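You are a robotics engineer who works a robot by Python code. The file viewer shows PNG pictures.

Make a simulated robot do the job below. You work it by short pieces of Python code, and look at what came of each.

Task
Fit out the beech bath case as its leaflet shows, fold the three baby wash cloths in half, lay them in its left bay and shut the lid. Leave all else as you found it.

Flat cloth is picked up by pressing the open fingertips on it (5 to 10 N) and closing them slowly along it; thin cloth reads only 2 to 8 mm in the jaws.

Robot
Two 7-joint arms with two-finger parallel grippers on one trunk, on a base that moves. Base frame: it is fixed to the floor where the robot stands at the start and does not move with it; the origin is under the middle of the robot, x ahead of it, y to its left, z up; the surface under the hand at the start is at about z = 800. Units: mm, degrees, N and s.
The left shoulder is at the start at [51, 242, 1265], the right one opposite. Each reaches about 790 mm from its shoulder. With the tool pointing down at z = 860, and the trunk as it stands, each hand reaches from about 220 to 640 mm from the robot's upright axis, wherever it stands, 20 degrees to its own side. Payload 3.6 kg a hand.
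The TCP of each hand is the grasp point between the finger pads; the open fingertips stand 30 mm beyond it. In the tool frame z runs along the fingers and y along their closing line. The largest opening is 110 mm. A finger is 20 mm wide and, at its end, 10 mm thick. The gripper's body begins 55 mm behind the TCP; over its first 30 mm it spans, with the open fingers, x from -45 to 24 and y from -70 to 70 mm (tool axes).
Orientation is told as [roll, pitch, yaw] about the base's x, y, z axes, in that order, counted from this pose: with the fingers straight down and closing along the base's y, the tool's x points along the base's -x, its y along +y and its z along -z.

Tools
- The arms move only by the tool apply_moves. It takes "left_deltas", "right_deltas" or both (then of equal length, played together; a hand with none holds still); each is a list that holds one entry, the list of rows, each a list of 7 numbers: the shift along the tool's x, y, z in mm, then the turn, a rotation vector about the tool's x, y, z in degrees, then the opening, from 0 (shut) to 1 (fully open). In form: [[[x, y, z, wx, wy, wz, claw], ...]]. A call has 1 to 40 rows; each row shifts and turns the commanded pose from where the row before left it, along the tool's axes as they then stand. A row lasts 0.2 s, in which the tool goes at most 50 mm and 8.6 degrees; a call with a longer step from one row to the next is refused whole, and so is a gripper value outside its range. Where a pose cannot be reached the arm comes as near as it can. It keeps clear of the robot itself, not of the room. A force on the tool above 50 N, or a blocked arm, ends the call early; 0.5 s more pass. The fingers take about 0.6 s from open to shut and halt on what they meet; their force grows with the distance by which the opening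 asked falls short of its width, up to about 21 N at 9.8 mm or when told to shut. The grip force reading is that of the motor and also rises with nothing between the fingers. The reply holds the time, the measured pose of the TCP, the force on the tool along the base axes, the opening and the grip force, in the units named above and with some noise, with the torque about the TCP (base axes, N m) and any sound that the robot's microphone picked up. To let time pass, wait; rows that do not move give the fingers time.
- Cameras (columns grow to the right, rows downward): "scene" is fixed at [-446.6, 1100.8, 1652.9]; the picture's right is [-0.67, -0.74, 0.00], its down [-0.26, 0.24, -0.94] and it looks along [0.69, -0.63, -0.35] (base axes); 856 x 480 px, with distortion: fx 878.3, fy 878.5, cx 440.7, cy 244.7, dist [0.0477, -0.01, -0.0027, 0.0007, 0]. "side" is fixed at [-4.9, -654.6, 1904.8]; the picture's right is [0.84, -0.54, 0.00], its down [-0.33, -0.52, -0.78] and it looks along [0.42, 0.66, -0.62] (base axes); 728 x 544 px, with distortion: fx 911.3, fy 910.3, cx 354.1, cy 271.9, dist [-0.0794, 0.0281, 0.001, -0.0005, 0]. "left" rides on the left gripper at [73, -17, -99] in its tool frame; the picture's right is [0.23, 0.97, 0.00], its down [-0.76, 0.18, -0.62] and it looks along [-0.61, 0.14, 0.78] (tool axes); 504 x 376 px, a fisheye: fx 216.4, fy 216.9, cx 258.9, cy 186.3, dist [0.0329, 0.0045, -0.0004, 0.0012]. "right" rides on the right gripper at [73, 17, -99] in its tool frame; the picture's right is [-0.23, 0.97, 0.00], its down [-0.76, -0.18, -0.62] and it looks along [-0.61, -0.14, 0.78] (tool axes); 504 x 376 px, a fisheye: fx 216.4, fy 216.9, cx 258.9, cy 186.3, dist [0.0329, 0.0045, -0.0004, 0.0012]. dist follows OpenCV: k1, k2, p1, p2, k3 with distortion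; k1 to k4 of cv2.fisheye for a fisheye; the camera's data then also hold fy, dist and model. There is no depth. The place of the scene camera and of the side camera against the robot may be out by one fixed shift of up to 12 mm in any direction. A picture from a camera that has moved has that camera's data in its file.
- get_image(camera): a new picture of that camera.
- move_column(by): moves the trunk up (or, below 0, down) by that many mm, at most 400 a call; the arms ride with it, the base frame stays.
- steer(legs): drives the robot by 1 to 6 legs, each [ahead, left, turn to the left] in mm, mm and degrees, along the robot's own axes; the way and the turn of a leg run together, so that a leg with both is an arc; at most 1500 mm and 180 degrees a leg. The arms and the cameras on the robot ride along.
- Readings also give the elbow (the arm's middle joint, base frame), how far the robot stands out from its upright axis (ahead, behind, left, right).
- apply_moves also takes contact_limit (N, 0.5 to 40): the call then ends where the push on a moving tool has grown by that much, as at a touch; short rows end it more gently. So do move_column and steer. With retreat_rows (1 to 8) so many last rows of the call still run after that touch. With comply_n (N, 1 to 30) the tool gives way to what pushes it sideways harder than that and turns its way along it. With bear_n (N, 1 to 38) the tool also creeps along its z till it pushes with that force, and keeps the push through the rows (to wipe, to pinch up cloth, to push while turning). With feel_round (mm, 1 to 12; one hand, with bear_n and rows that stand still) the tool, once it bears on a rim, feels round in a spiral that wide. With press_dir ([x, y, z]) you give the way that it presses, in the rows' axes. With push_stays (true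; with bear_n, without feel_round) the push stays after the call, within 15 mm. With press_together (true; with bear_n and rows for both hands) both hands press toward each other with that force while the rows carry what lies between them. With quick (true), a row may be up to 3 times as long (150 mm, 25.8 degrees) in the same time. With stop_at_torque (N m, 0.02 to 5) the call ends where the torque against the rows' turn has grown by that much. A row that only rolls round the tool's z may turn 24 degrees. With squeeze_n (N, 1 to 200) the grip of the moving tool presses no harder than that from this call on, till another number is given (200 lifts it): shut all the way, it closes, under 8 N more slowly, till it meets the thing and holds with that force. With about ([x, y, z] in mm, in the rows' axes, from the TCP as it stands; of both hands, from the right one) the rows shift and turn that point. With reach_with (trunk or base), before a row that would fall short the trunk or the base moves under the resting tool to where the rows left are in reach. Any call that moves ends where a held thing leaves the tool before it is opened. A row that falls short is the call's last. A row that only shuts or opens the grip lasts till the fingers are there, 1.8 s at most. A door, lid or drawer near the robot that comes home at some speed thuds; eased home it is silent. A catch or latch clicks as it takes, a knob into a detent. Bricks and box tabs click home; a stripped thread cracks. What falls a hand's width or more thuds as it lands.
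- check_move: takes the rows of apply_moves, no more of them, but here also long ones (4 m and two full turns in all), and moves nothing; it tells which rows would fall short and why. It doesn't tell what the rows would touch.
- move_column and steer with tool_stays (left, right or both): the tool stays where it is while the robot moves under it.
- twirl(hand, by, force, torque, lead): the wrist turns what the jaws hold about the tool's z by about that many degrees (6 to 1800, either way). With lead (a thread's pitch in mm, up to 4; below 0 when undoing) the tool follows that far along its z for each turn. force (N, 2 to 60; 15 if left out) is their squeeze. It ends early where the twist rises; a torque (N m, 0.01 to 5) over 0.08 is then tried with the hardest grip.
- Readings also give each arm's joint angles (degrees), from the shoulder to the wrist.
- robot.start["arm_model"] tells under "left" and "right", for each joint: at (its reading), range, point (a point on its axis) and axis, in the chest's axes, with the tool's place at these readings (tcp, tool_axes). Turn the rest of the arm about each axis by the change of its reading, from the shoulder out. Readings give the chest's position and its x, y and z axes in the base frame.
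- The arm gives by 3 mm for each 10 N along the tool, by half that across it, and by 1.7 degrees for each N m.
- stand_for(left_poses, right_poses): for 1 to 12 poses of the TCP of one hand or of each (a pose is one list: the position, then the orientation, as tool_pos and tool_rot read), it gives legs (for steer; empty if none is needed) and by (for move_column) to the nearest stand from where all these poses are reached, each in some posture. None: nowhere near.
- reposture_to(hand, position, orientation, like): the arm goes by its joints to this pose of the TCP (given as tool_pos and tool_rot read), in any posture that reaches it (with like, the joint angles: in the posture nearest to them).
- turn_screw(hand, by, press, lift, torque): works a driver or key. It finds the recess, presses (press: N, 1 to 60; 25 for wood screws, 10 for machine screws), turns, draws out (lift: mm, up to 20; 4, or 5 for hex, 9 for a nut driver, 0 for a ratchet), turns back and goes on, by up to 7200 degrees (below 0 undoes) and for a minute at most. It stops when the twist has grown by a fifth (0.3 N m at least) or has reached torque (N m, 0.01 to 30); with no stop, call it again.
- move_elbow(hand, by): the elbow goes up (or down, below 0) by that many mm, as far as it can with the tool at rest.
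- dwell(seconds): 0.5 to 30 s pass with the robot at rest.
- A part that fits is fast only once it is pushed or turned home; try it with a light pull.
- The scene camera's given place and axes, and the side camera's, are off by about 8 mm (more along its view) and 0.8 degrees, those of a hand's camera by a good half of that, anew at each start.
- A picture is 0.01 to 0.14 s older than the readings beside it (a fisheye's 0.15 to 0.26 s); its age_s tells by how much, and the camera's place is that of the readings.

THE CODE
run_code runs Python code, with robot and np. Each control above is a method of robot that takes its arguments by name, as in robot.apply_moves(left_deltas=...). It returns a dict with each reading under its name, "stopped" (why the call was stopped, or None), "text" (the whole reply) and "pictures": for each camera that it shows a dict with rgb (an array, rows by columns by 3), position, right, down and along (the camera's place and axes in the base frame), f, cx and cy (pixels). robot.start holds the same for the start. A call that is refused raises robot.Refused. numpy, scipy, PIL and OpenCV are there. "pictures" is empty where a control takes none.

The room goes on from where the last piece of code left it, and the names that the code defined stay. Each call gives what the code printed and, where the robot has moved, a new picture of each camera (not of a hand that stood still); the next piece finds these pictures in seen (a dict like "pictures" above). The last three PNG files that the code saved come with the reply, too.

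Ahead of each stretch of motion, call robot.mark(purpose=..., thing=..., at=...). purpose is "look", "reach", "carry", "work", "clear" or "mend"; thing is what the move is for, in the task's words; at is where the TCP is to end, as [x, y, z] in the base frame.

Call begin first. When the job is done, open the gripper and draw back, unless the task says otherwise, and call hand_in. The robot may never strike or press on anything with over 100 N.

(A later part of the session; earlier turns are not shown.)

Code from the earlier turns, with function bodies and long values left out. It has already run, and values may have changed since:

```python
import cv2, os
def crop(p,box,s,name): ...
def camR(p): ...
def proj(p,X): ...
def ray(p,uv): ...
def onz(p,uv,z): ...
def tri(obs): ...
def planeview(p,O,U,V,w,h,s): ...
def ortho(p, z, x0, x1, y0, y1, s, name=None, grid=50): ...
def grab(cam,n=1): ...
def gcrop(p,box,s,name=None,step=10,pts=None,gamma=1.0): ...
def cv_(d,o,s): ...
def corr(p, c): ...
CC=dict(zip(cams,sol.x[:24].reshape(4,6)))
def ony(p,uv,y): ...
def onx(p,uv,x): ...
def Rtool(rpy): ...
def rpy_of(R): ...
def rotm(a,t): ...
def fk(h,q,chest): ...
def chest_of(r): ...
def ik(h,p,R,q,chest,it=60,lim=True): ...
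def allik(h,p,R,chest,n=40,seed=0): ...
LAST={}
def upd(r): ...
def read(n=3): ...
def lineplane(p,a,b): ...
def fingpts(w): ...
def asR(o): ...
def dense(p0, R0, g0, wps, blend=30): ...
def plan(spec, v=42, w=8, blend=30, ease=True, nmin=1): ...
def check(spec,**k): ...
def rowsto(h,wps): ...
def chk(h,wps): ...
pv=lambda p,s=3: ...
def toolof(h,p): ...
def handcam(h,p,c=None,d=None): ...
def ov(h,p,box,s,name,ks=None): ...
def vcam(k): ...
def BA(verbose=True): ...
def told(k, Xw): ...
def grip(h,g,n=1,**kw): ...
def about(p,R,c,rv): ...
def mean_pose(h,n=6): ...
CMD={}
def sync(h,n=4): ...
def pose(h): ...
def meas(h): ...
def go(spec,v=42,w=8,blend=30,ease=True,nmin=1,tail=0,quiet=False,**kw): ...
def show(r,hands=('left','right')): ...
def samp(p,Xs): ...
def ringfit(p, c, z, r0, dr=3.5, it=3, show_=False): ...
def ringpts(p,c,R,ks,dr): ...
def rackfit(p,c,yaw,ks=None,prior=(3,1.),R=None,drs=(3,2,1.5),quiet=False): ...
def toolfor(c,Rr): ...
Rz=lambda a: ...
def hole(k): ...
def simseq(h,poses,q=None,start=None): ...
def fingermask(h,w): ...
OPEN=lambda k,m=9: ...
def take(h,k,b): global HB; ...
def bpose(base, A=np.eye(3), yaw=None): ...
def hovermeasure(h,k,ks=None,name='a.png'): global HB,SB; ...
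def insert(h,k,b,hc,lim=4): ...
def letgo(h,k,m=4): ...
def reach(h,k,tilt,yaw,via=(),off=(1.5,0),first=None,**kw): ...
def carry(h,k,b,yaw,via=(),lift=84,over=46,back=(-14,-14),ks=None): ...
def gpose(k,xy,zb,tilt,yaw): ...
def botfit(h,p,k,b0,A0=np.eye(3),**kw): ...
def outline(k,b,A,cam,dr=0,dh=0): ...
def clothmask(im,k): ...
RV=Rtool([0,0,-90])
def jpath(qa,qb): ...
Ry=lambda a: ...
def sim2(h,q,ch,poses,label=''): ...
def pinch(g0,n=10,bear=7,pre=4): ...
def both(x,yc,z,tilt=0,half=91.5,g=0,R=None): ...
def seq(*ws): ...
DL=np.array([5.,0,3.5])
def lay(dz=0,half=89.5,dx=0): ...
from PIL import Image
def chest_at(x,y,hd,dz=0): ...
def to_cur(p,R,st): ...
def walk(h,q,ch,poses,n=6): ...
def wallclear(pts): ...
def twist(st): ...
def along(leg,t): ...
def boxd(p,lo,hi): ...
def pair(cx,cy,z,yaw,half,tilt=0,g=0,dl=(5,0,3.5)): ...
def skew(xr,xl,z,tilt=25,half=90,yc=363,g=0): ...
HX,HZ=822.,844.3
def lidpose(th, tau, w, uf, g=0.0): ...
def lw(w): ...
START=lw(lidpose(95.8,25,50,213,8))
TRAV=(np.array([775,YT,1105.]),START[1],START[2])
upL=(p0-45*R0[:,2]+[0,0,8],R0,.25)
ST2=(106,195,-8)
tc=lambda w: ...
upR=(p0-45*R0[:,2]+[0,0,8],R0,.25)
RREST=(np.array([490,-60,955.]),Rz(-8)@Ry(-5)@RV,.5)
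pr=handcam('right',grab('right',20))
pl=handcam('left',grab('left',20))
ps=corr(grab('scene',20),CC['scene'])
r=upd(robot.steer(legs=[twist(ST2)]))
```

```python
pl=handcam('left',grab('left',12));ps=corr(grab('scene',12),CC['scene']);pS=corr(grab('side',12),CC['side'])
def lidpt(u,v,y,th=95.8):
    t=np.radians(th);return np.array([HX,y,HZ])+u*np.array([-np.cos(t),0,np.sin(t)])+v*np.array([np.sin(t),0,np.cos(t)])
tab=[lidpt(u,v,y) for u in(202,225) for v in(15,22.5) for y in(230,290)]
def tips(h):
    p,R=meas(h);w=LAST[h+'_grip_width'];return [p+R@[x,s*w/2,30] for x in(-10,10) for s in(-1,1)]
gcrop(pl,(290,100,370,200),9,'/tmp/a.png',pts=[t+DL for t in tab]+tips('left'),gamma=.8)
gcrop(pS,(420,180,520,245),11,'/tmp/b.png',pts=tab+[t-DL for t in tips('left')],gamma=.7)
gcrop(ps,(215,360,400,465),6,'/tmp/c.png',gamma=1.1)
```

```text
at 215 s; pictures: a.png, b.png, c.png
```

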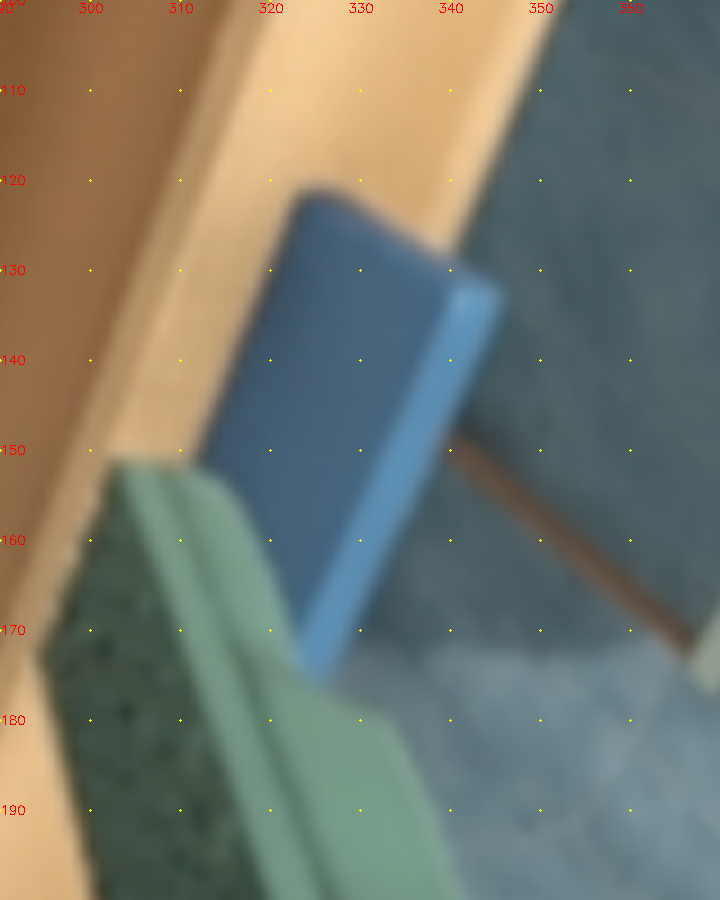

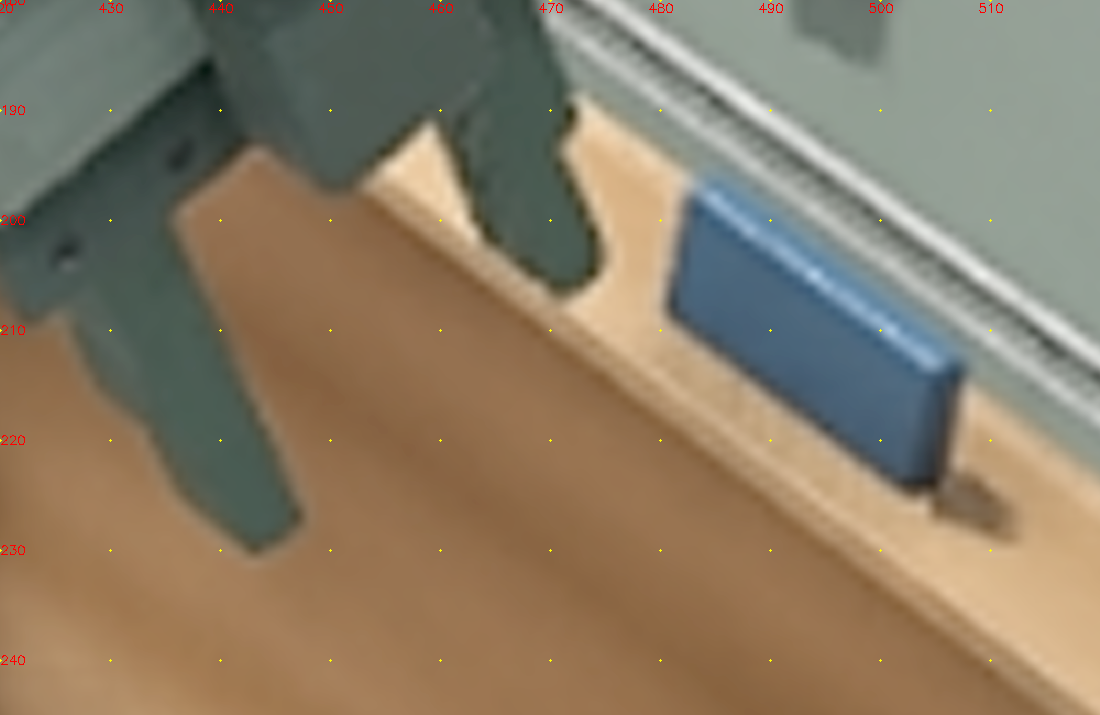

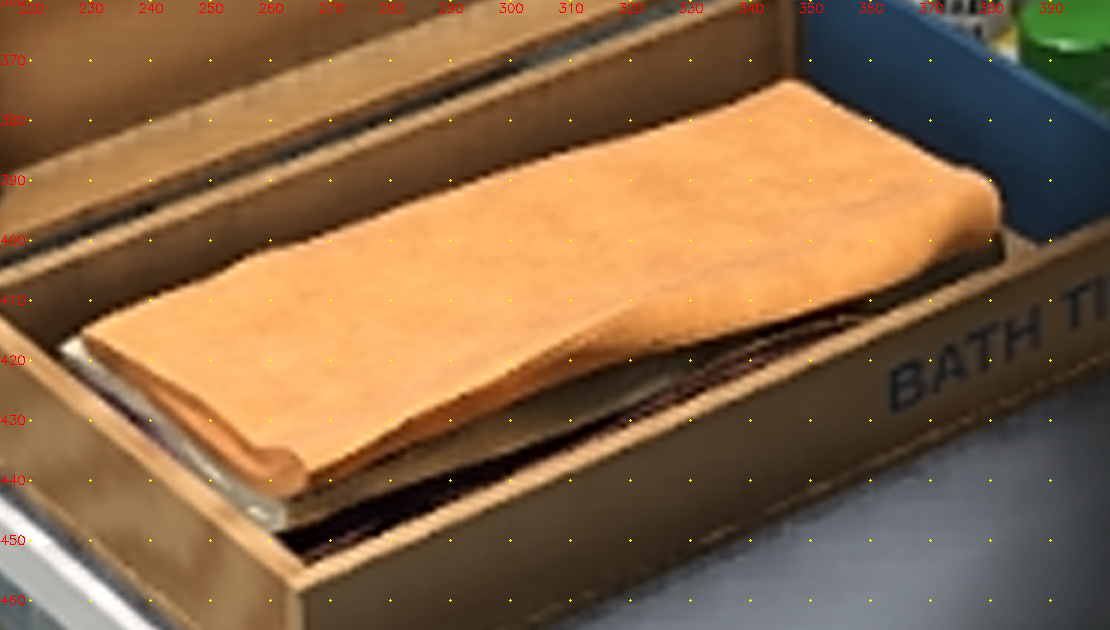

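```python
for t in tab: print(t.round(1),proj(pl,t+DL).round(1),proj(pS,t).round(1))
for t in tips('left'): print('tip',t.round(1),proj(pl,t).round(1),proj(pS,t-DL).round(1))
for uv in[(322.8,121),(340.5,131.5),(346,132)]: print(uv,ony(pl,uv,290).round(1),ony(pl,uv,287).round(1))
for uv in[(447.5,227),(471,207.3)]: print(uv,ony(pS,uv,257).round(1))
```

```text
[ 857.3  230.  1043.8] [305.2 167.1] [503.9 225.9]
[ 857.3  290.  1043.8] [326.4 113.9] [480.8 208.4]
[ 864.8  230.  1043. ] [310.1 166.3] [507.3 224.9]
[ 864.8  290.  1043. ] [331.4 114.4] [484.2 207.4]
[ 859.7  230.  1066.6] [319.7 180.5] [506.4 213.9]
[ 859.7  290.  1066.6] [344.9 125.6] [483.1 196.6]
[ 867.1  230.  1065.9] [324.6 179.4] [509.9 212.9]
[ 867.1  290.  1065.9] [349.6 125.9] [486.5 195.6]
tip [ 764.5  257.1 1067.8] [225.2 161.1] [446.8 225.9]
tip [ 808.3  257.1 1088.2] [292.6 173.8] [469.5 207. ]
tip [ 764.5  277.1 1067.8] [229.7 134.9] [439.3 219.7]
tip [ 808.2  277.1 1088.3] [301.9 149.8] [461.8 201.1]
(322.8, 121) [ 841.3  290.  1065.7] [ 849.4  287.  1058.2]
(340.5, 131.5) [ 845.7  290.  1082.8] [ 854.   287.  1076.4]
(346, 132) [ 852.4  290.  1082.8] [ 861.2  287.  1076.4]
(447.5, 227) [ 761.   257.  1061.6]
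(471, 207.3) [ 806.4  257.  1083.1]
at 215 s; pictures: none, as the robot has not moved
```

```python
YT=259.
START=lw(lidpose(95.8,25,50,213,7));PRE=(START[0]-34*START[1][:,2],START[1],START[2])
r=go({'left':[PRE,START]},v=[26,14],blend=14,tail=2)
pl=handcam('left',grab('left',8));pS=corr(grab('side',8),CC['side']);ps=corr(grab('scene',8),CC['scene'])
gcrop(pl,(200,80,360,220),6,'/tmp/a.png',gamma=.8)
gcrop(pS,(450,165,540,245),11,'/tmp/b.png',gamma=.7)
gcrop(ps,(265,205,355,285),11,'/tmp/c.png',gamma=.7)
```

```text
t 217.3 stopped None
left [ 851.   259.9 1071.8] [ 25.1   0.  -89.9] [-0.4 -0.2  0.5] T [0.02, 0.0, 0.01] w 48.3 gf 0.1 q [104  12 -79  44  98 -98 -20] el [ 534.  419. 1192.]
at 217 s; pictures: scene, left, side, a.png, b.png, c.png
```

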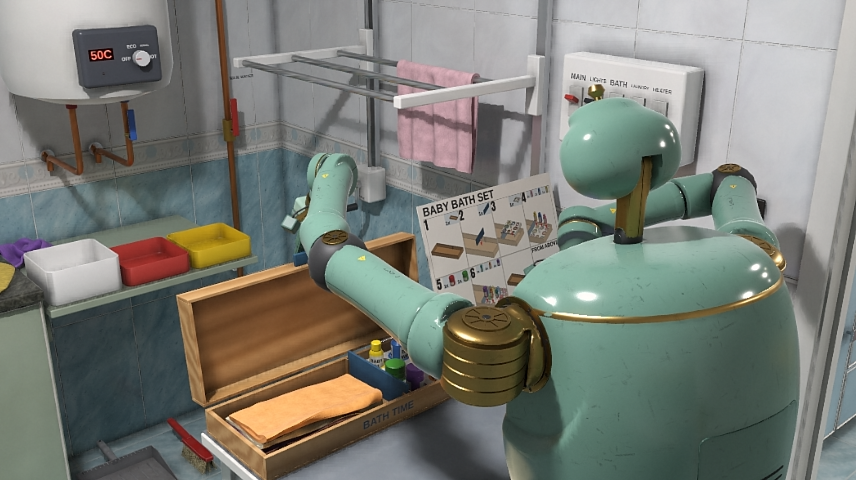

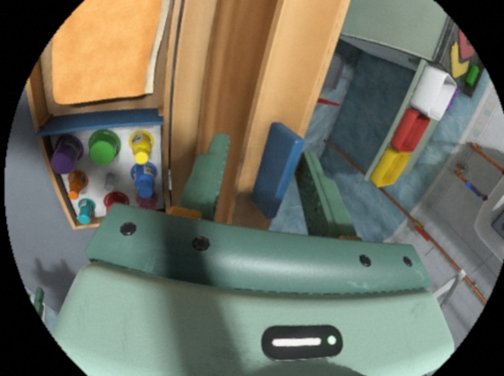

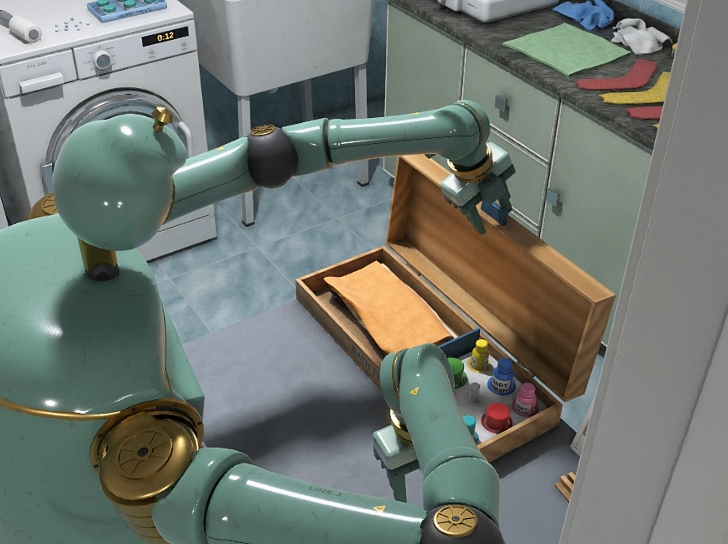

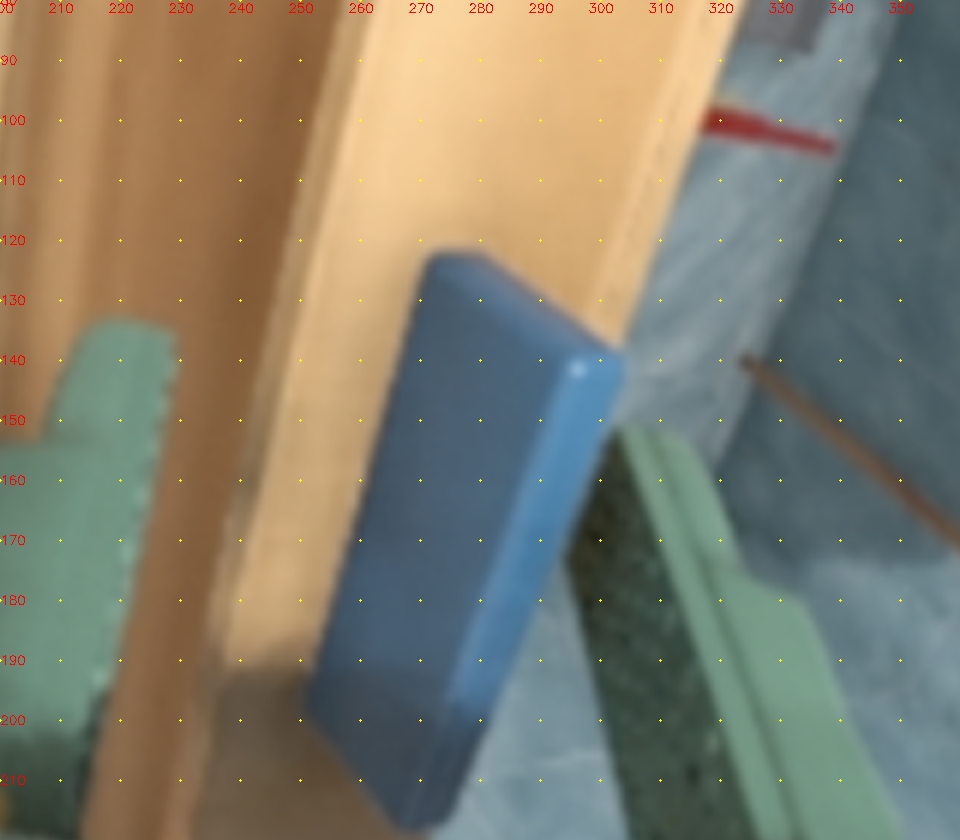

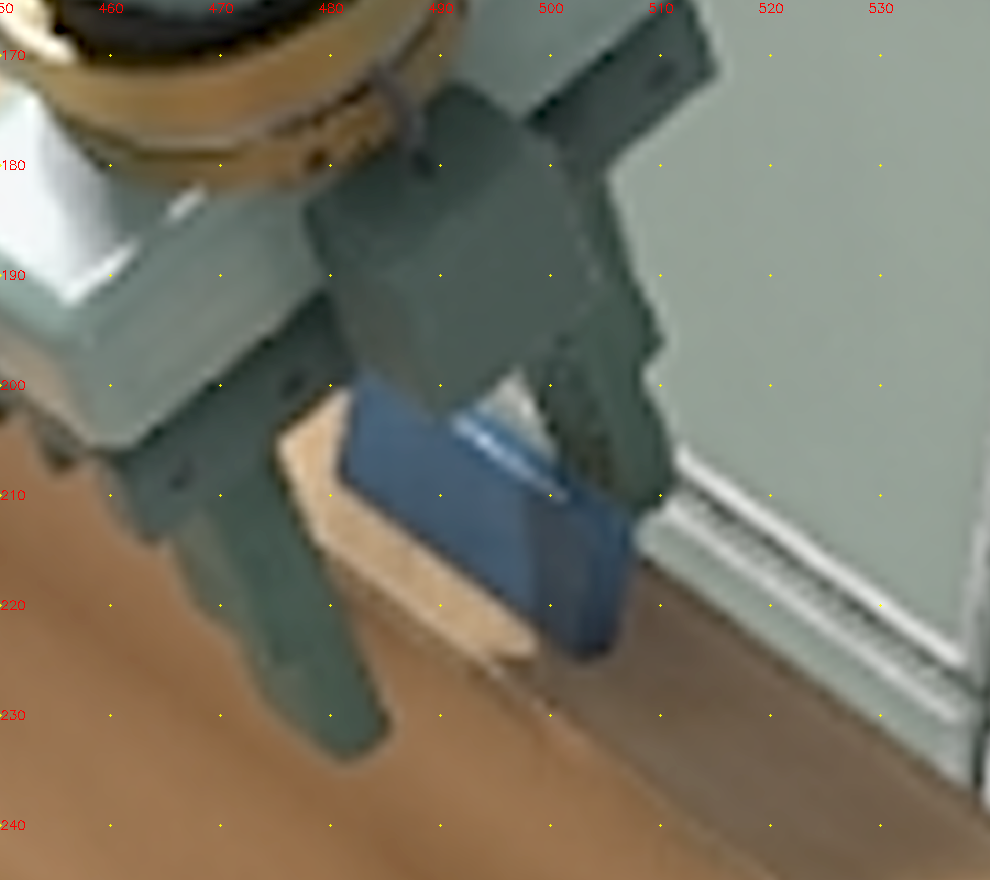

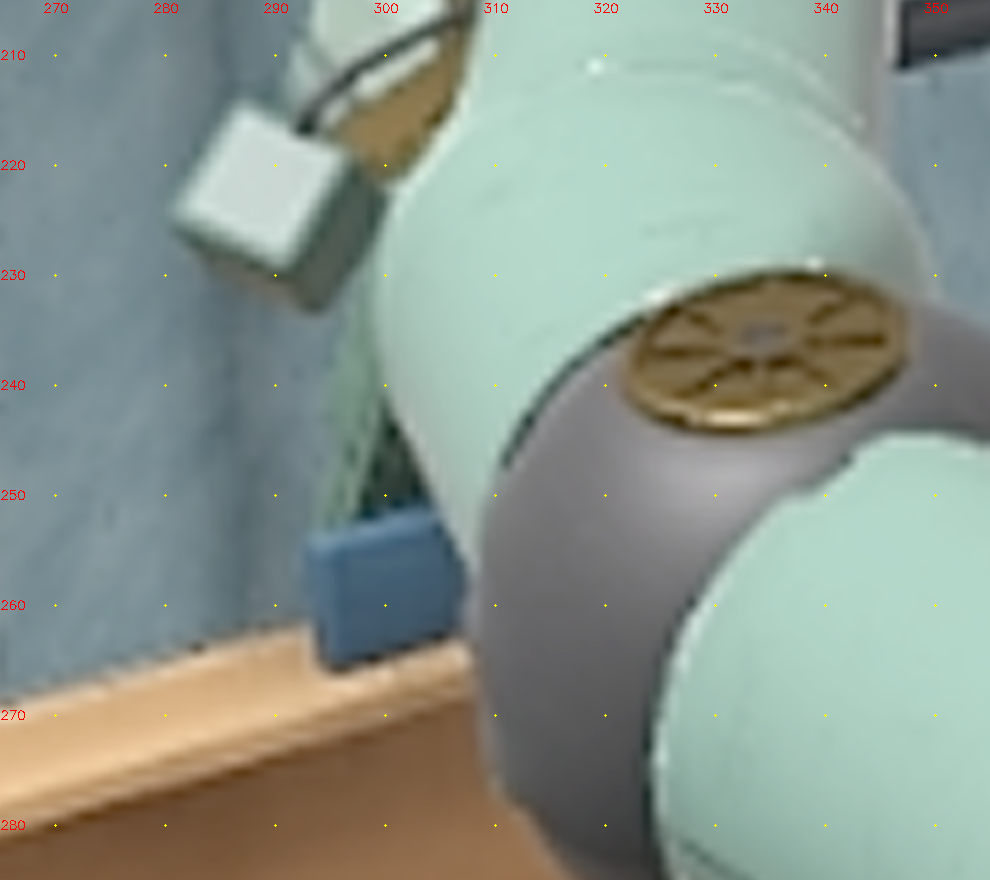

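```python
pp=dict(pl);tp=toolof('left',grab('left',3))[0];pp['position']=np.array(pl['position'])+np.array([773.7,266.9,1105.4])-tp
for n,a,b,m in[('near bottom L',(322.8,121),(271.5,122.5),(202,15)),('near top L',(340.5,131.5),(295,140.5),(225,15)),('far top L',(346,132),(304.5,139),(225,22.5))]:
    X,e=tri([(pp,a),(pl,b)]);print(n,X.round(1),e,'model',(lidpt(*m,290)+DL).round(1))
print('right end',onz(pl,(251,198),1047.3).round(1),onz(pl,(267,219),1070).round(1))
```

```text
near bottom L [ 863.5  282.5 1044.5] [1.1, 1.7] model [ 862.3  290.  1047.3]
near top L [ 867.4  282.4 1065.8] [0.5, 0.9] model [ 864.7  290.  1070.1]
far top L [ 873.   283.6 1067.1] [1.1, 1.8] model [ 872.1  290.  1069.4]
right end [ 861.9  223.5 1047.3] [ 864.  224. 1070.]
at 217 s; pictures: none, as the robot has not moved
```

```python
YT=257.
def lw2(a):
    w=lidpose(*a);k=np.clip(a[0]/96,0,1);return (w[0]+k*np.array([6.5,0,.7])+(1-k)*np.array([5,0,2.5]),w[1],w[2])
A1=[(95.8,25,49,213,0),(90,25,47,213,0),(85,25,40,213,0),(80,25,27,213,0),(75,25,18,212,0),(70,25,15,211,1),(64,27,14,210.5,3),(56,34,14,210.5,3)]
robot.mark(purpose='work',thing='lid of the bath case (shut it by its tab)',at=[float(v) for v in lw2((0,70,17,209,5))[0]])
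r=go({'left':[lw2(a) for a in A1]},v=[7,12,12,12,13,15,16,16],blend=8,tail=2)
pl=handcam('left',grab('left',8));pS=corr(grab('side',8),CC['side'])
gcrop(pl,(190,80,350,230),6,'/tmp/a.png',gamma=.8)
gcrop(pS,(380,170,500,290),8,'/tmp/b.png',gamma=.7)
```

```text
t 220.4 stopped None
left [ 708.9  258.4 1054.6] [ 33.7   0.1 -89.9] [0.8 1.9 0.7] T [0.1, 0.29, 0.07] w 20.0 gf 11.8 q [ 104   33  -87  103   96 -106   21] el [ 516.  533. 1188.]
at 220 s; pictures: scene, left, side, a.png, b.png
```

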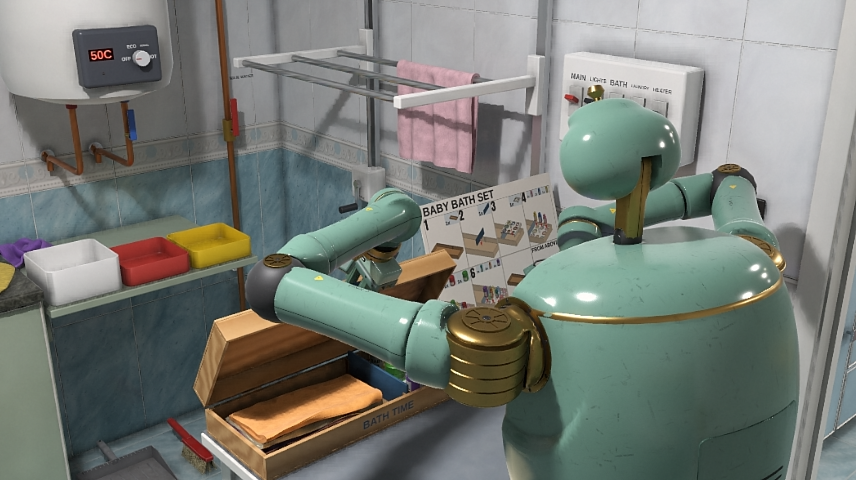

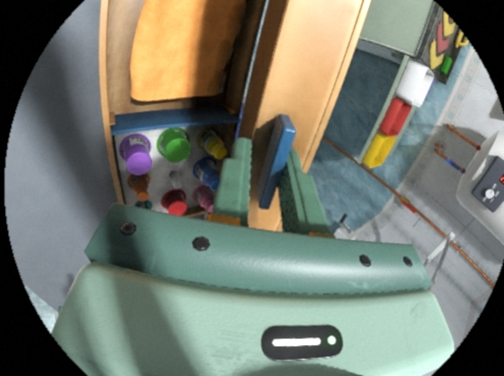

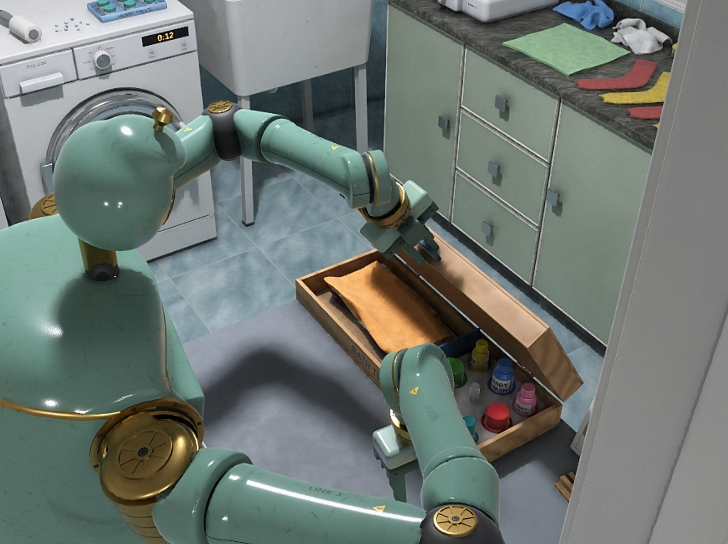

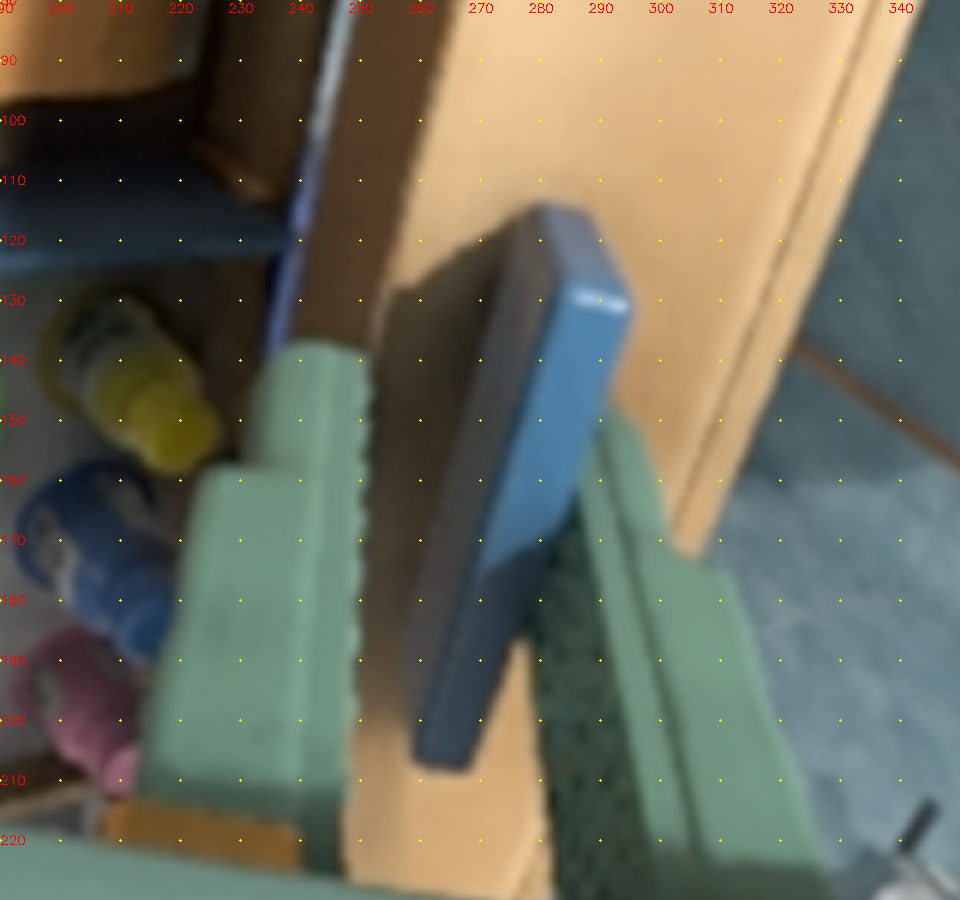

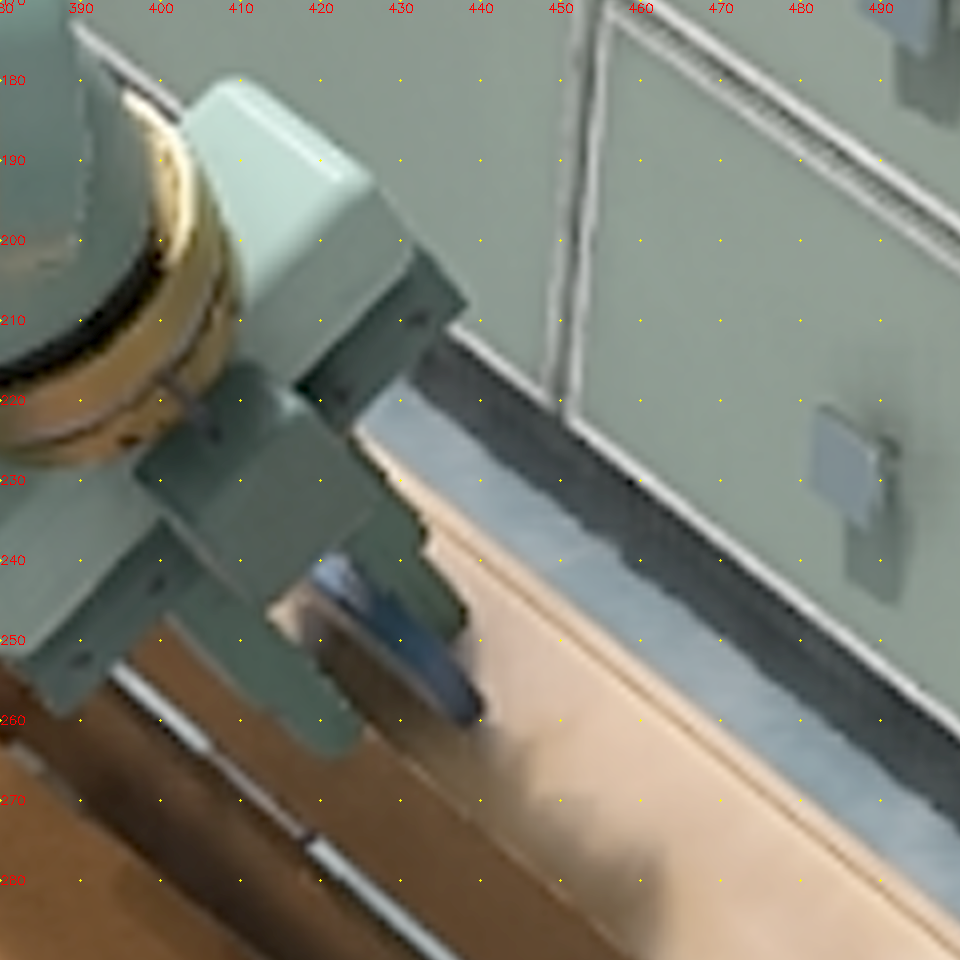

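```python
p,R=meas('left')
def tl(X): return (R.T@(X-p)).round(1)
for n,uv,y in[('near bottom L',(279,114),283),('far bottom L',(288,115),283),('near top L',(284,128),283),('far top L',(296,130),283),('near top R',(258.5,208),224),('far top R',(268.5,209),224)]:
    X=ony(pl,uv,y);d=X[[0,2]]-[HX+6,HZ+1.5];print(n,X.round(1),tl(X),'r %.1f'%np.linalg.norm(d))
for t in tips('left'): print(tl(t),proj(pl,t).round(1))
im=planeview(pS,[580,6,1080],[1,0,0],[0,0,-1],330,300,3.2).copy()
for x in range(580,910,20):
    cv2.line(im,(int((x-580)*3.2),0),(int((x-580)*3.2),960),(255,255,0),1);cv2.putText(im,str(x),(int((x-580)*3.2)+2,12),0,.45,(255,0,0),1)
for z in range(780,1080,20):
    cv2.line(im,(0,int((1080-z)*3.2)),(1100,int((1080-z)*3.2)),(255,255,0),1);cv2.putText(im,str(z),(2,int((1080-z)*3.2)-2),0,.45,(255,0,0),1)
Image.fromarray(im).save('/tmp/a.png')
```

```text
near bottom L [ 739.9  283.  1018.3] [24.5  5.7 47.5] r 193.7
far bottom L [ 747.1  283.  1019.9] [24.5 12.6 50.2] r 191.9
near top L [ 727.1  283.  1038.9] [24.5  6.5 23.2] r 217.9
far top L [ 734.4  283.  1042.1] [24.5 14.2 24.6] r 217.5
near top R [ 721.2  224.  1044.5] [-34.4   4.7  15.2] r 225.6
far top R [ 727.7  224.  1048.1] [-34.4  12.1  15.8] r 225.8
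[-10. -10.  30.] [245.6 164.4]
[-10.  10.  30.] [273.6 169.7]
[ 10. -10.  30.] [251.7 138.7]
[10. 10. 30.] [281.7 145. ]
at 220 s; pictures: a.png
```

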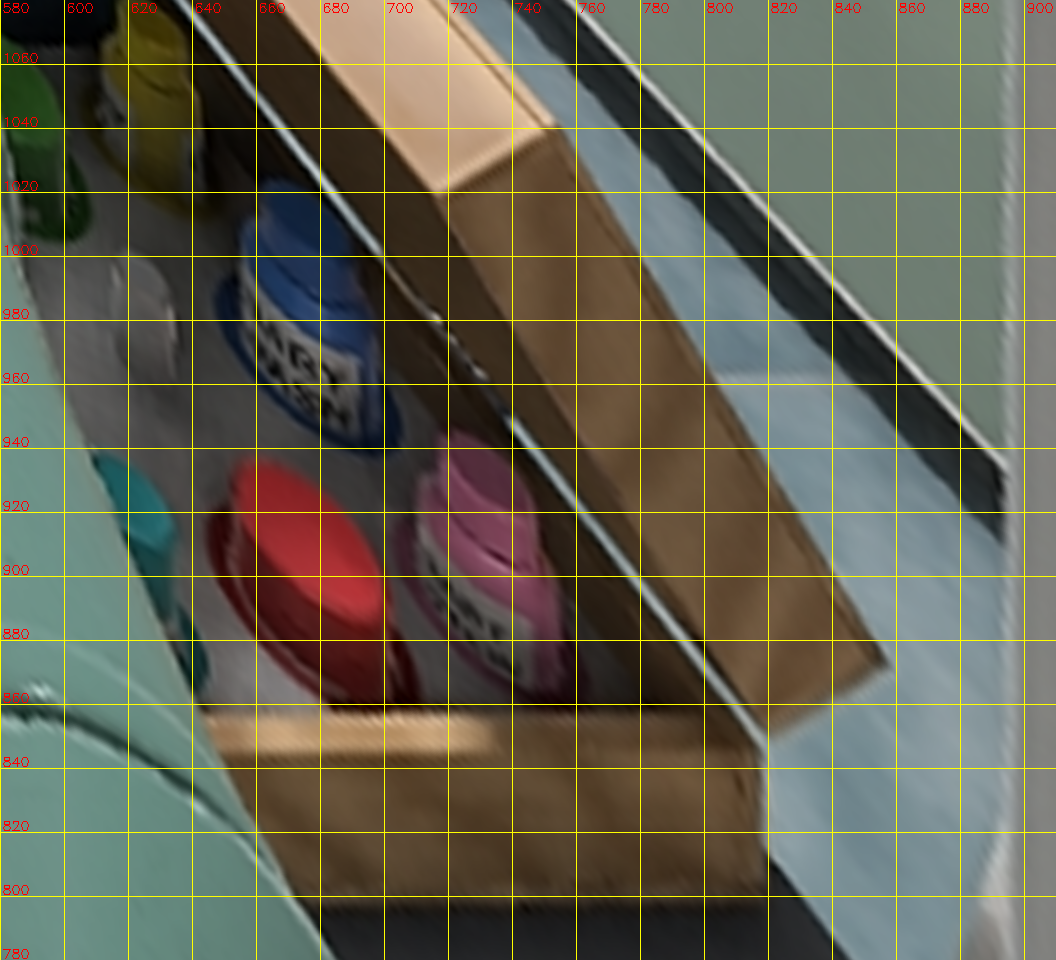

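```python
A2=[(56.5,34,24,210.5,1),(56.5,34,24,218,1),(52,38,14,218,2),(44,46,14,218,2),(36,53,14,217.5,2),(28,60,14,217,2)]
r=go({'left':[lw2(a) for a in A2]},v=[3,5,10,16,16,16],blend=3,tail=2)
pl=handcam('left',grab('left',8));pS=corr(grab('side',8),CC['side'])
gcrop(pl,(190,80,350,230),6,'/tmp/a.png',gamma=.8)
gcrop(pS,(320,230,440,350),8,'/tmp/b.png',gamma=.7)
```

```text
t 224.0 stopped None
left [618.7 258.4 977.4] [ 60.    0.2 -90. ] [-0.3 -0.3  0.3] T [0.02, 0.02, 0.03] w 14.0 gf 0.1 q [  94   34 -104  132   62 -125   61] el [ 513.  536. 1126.]
at 224 s; pictures: scene, left, side, a.png, b.png
```

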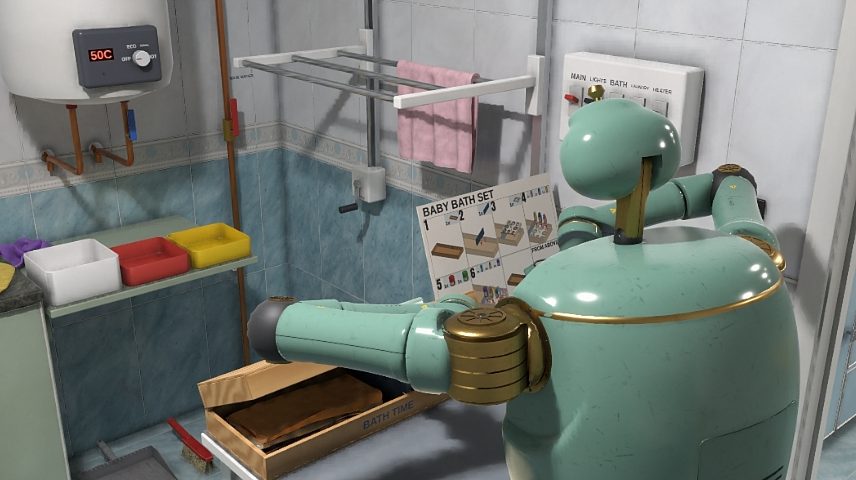

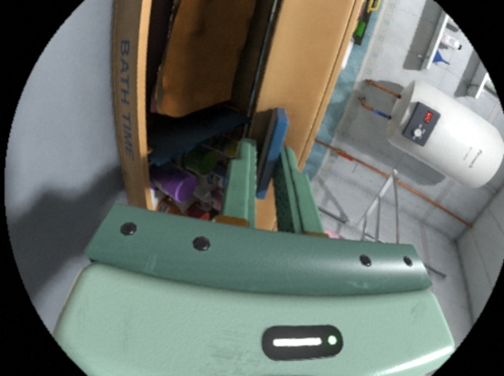

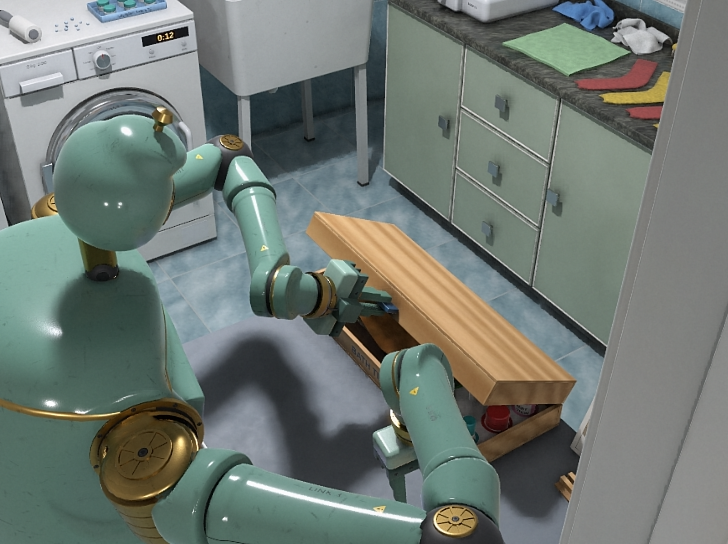

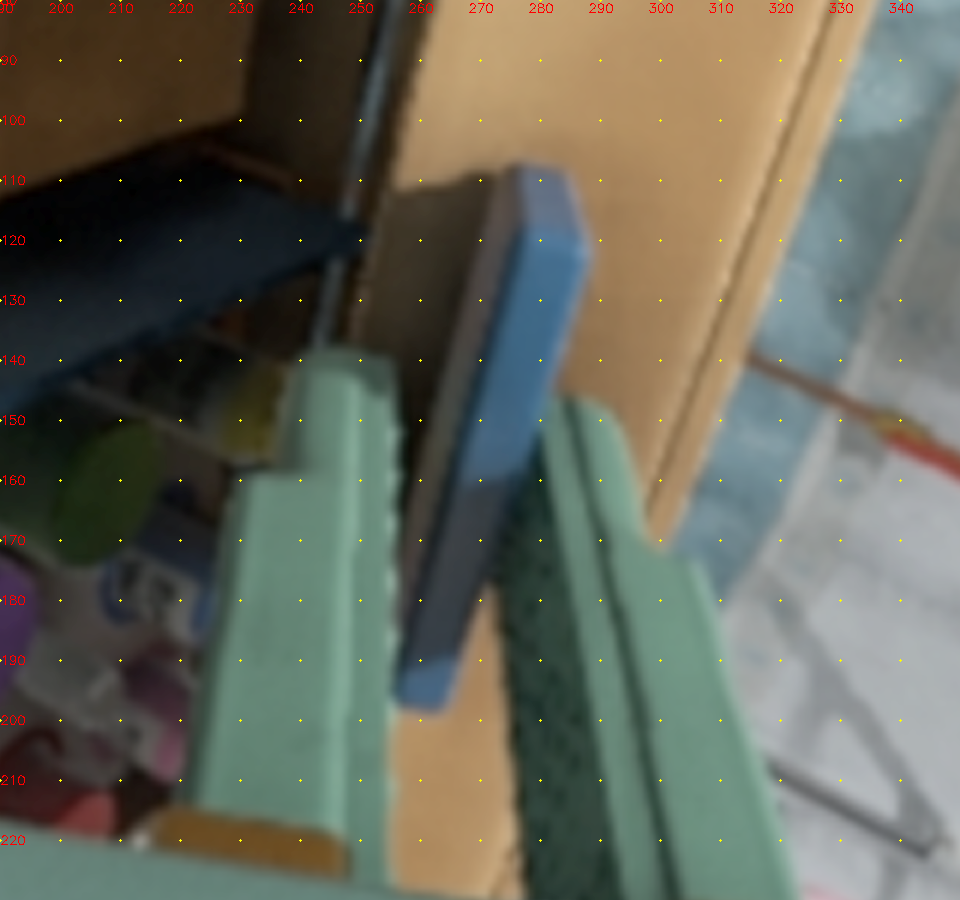

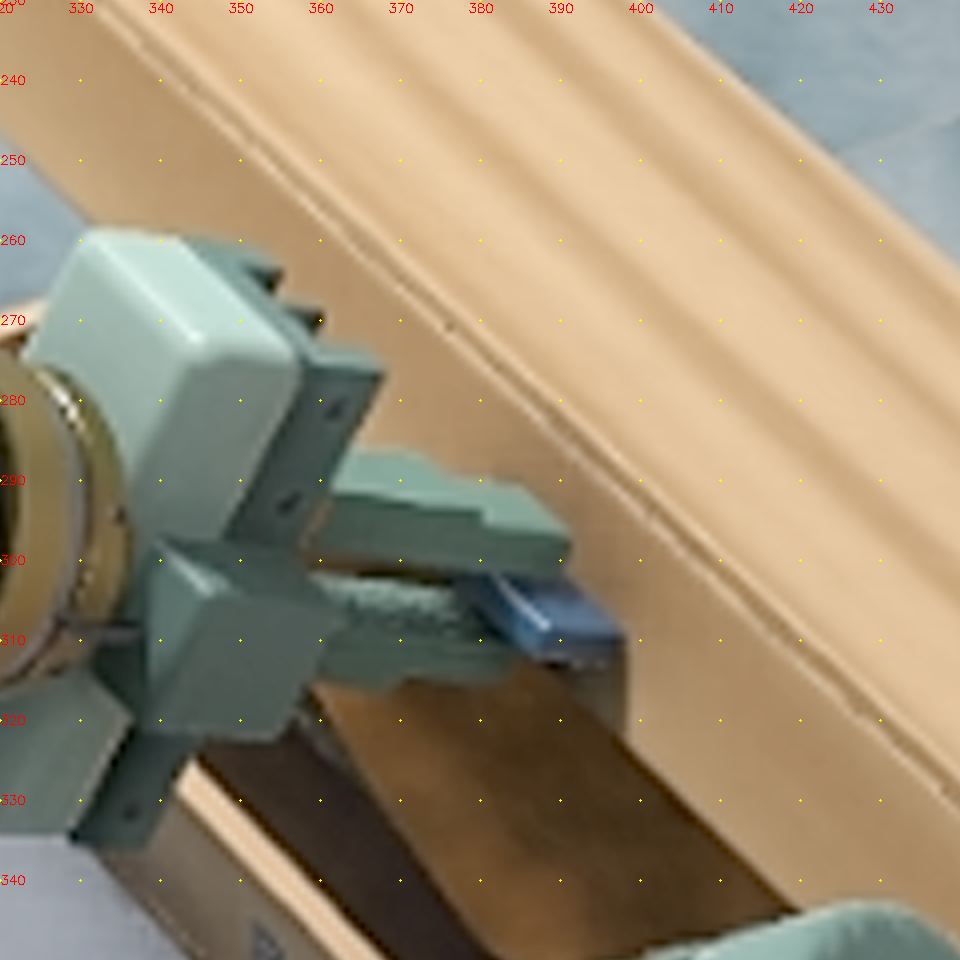

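```python
p,R=meas('left')
def ends(a,b,L=59):
    best=None
    for y in np.arange(275,300,.25):
        A=ony(pl,a,y);B=ony(pl,b,y-L);e=np.linalg.norm((A-B)[[0,2]])
        if best is None or e<best[0]: best=(e,y,(A+B)/2)
    return best
for n,a,b in[('near top',(276,119),(256,198)),('far top',(288,121),(264.5,199))]:
    e,y,X=ends(a,b);print(n,round(e,1),y,X.round(1),tl(X))
for uv in[(276.5,107),(284.5,108)]: print(tl(ony(pl,uv,y)))
A3=[(20,64,16,216.5,1),(12,67,18,216,1),(6,68,20,215.5,0),(0,68,21,215,0),(-2,68,21,215,0)]
W3=[lw2(a) for a in A3]
for w in W3: print(w[0].round(1), (w[0]+w[1]@[0,-70,-55]).round(),(w[0]+w[1]@[0,70,-55]).round())
check({'left':W3+[(W3[-1][0]-30*W3[-1][1][:,2]+[0,0,6],W3[-1][1],.35)]})
```

```text
near top 1.7 289.0 [635.8 259.5 968.5] [ 1.1  0.9 19.3]
far top 0.9 289.5 [638.9 260.  974.2] [ 1.6  7.3 19.2]
[31.   2.  41.7]
[31.   7.6 43.8]
[601.4 257.  948.5] [521. 257. 910.] [ 583.  257. 1036.]
[589.7 257.  917.9] [512. 257. 875.] [ 566.  257. 1004.]
[583.6 257.  893.6] [506. 257. 849.] [559. 257. 979.]
[580.3 257.  870.8] [503. 257. 827.] [555. 257. 956.]
[579.6 257.  863.3] [502. 257. 819.] [555. 257. 949.]
5 rows: every row is in reach
  model left end q [  73.   28. -114.  129.   44. -145.   79.] elbow [ 488.  514. 1023.] max err 0.0
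at 224 s; pictures: scene, side
```

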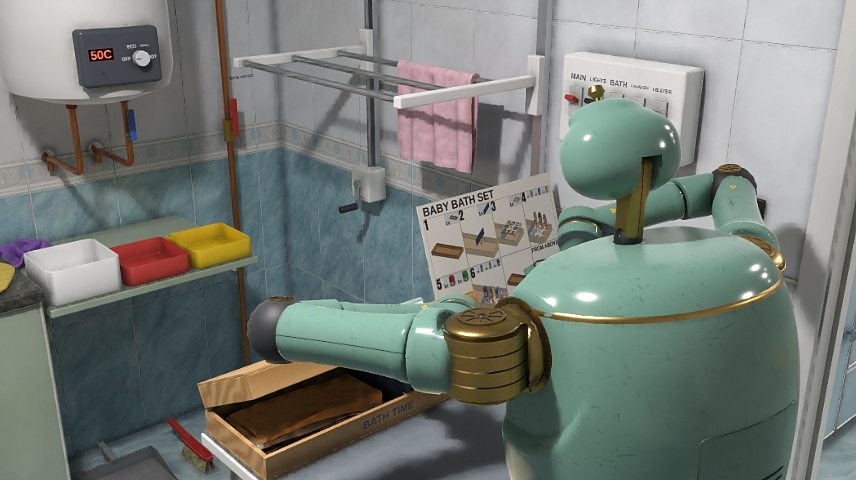

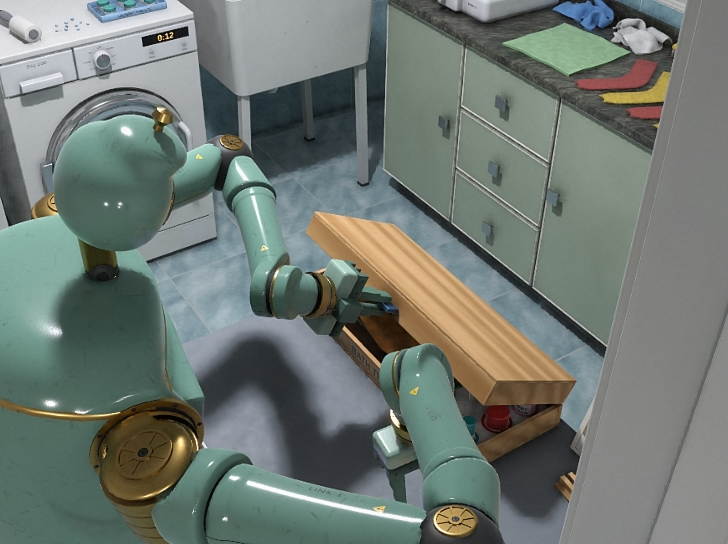

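```python
A3=[(20,64,14,215.5,1),(12,67,15,214,1),(5,68,17,213,0)]
r=go({'left':[lw2(a) for a in A3]},v=[15,13,10],blend=8)
if not r['stopped']:
    r=go({'left':[lw2(a) for a in[(2,68,17,212.5,0),(0,68,17,212.5,0),(-2.2,68,17,212.5,0)]]},v=[3.5,2.2,2],blend=2,ease=False,contact_limit=6)
print({k:v for k,v in r.items() if 'sound' in k or 'heard' in k})
print(r.get('text','')[-600:])
```

```text
t 226.2 stopped None
left [586.1 258.1 889.5] [ 67.8   0.  -89.8] [-0.2 -0.2  0.9] T [0.0, 0.01, 0.04] w 17.5 gf 0.6 q [  80   29 -116  127   44 -135   75] el [ 503.  515. 1056.]
t 228.4 stopped stopped in row 8 (left hand): the force on the tool changed by as much as was asked; the commanded pose now lies on the row's line, as far along as the tool got
left [584.5 257.8 874.1] [ 68.3  -0.1 -89.7] [-0.6  0.5  3.5] T [0.0, -0.02, 0.04] w 17.9 gf 1.1 q [  78   28 -117  124   41 -134   76] el [ 500.  512. 1046.]
{}
ce: 0.0
right_joint angles: [112.8, 51.1, -109.0, 127.6, -120.6, 91.4, -41.0]
right_elbow: [335.9, -305.1, 1202.9]
left joints allow a turn about the tool's z of: [280.0, -200.0]
trunk travel left (down, up): [-279.0, 484.0]
robot x, y, heading: [109.0, 197.0, -7.9]
stands out: [500.0, 310.0, 440.0, 540.0]
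chest position: [169.4, 189.7, 1165.8]
chest axes: [[0.9765, -0.1361, -0.1674], [0.138, 0.9904, 0.0001], [0.1658, -0.0232, 0.9859]]
stopped in row 8 (left hand): the force on the tool changed by as much as was asked; the commanded pose now lies on the row's line, as far along as the tool got
at 228 s; pictures: scene, left, side
```

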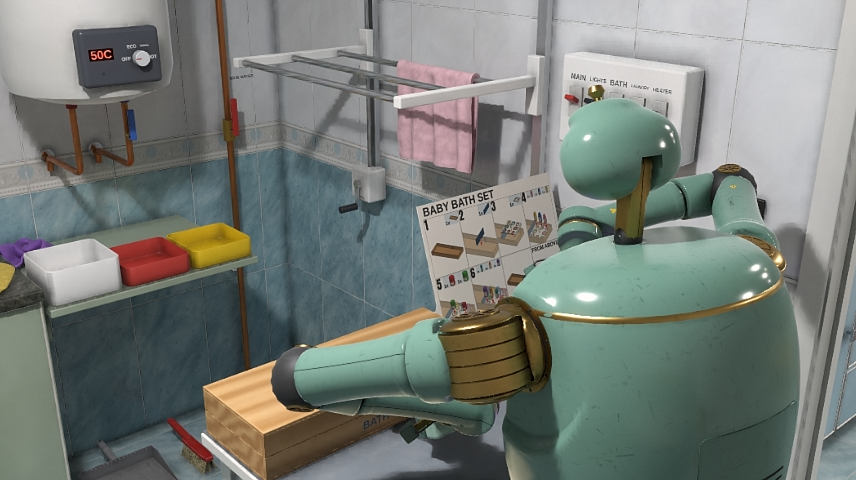

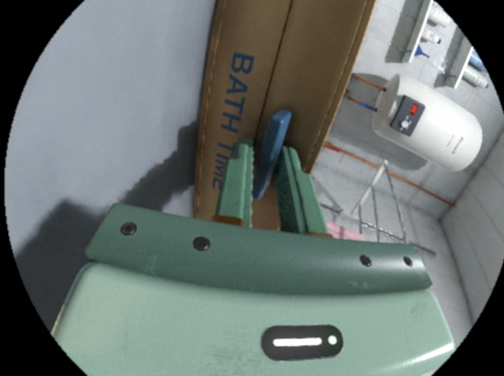

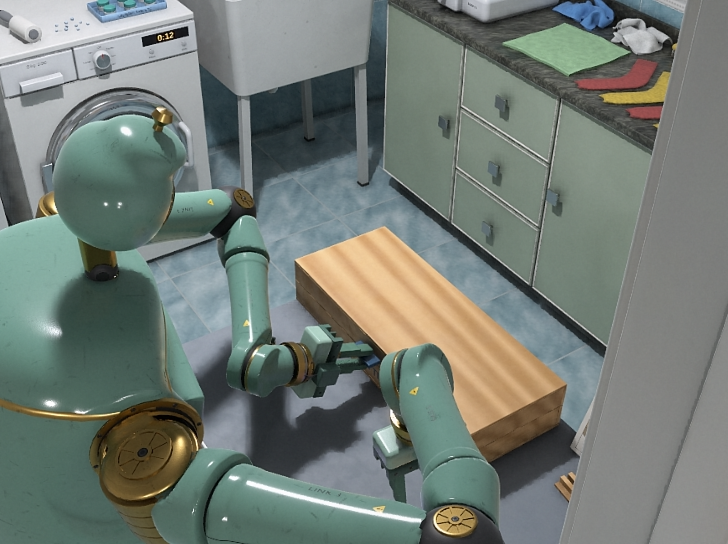

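```python
pl=handcam('left',grab('left',12));pS=corr(grab('side',12),CC['side']);ps=corr(grab('scene',12),CC['scene'])
gcrop(pl,(190,0,350,210),5,'/tmp/a.png',gamma=.7)
gcrop(pS,(460,370,580,480),9,'/tmp/b.png',gamma=.7)
gcrop(ps,(195,375,345,480),7,'/tmp/c.png',gamma=.7)
print(r['text'][:700])
```

```text
t: 228.4
left_tool_pos: [584.5, 257.8, 874.1]
left_tool_rot: [68.3, -0.1, -89.7]
left_ft_force: [-0.6, 0.5, 3.5]
left_wrist_torque: [0.0, -0.02, 0.04]
left_grip_width: 17.9
left_grasp_force: 1.1
left_joint angles: [78.5, 27.9, -116.9, 124.3, 40.7, -133.6, 75.5]
left_elbow: [500.3, 512.0, 1045.8]
right_tool_pos: [489.2, -58.0, 954.6]
right_tool_rot: [4.9, 0.3, -98.0]
right_ft_force: [0.7, -0.1, 0.0]
right_wrist_torque: [0.02, 0.1, 0.01]
right_grip_width: 55.7
right_grasp_force: 0.0
right_joint angles: [112.8, 51.1, -109.0, 127.6, -120.6, 91.4, -41.0]
right_elbow: [335.9, -305.1, 1202.9]
left joints allow a turn about the tool's z of: [280.0, -200.0]
trunk travel left (down, up): [-279.0, 484.
at 228 s; pictures: a.png, b.png, c.png
```

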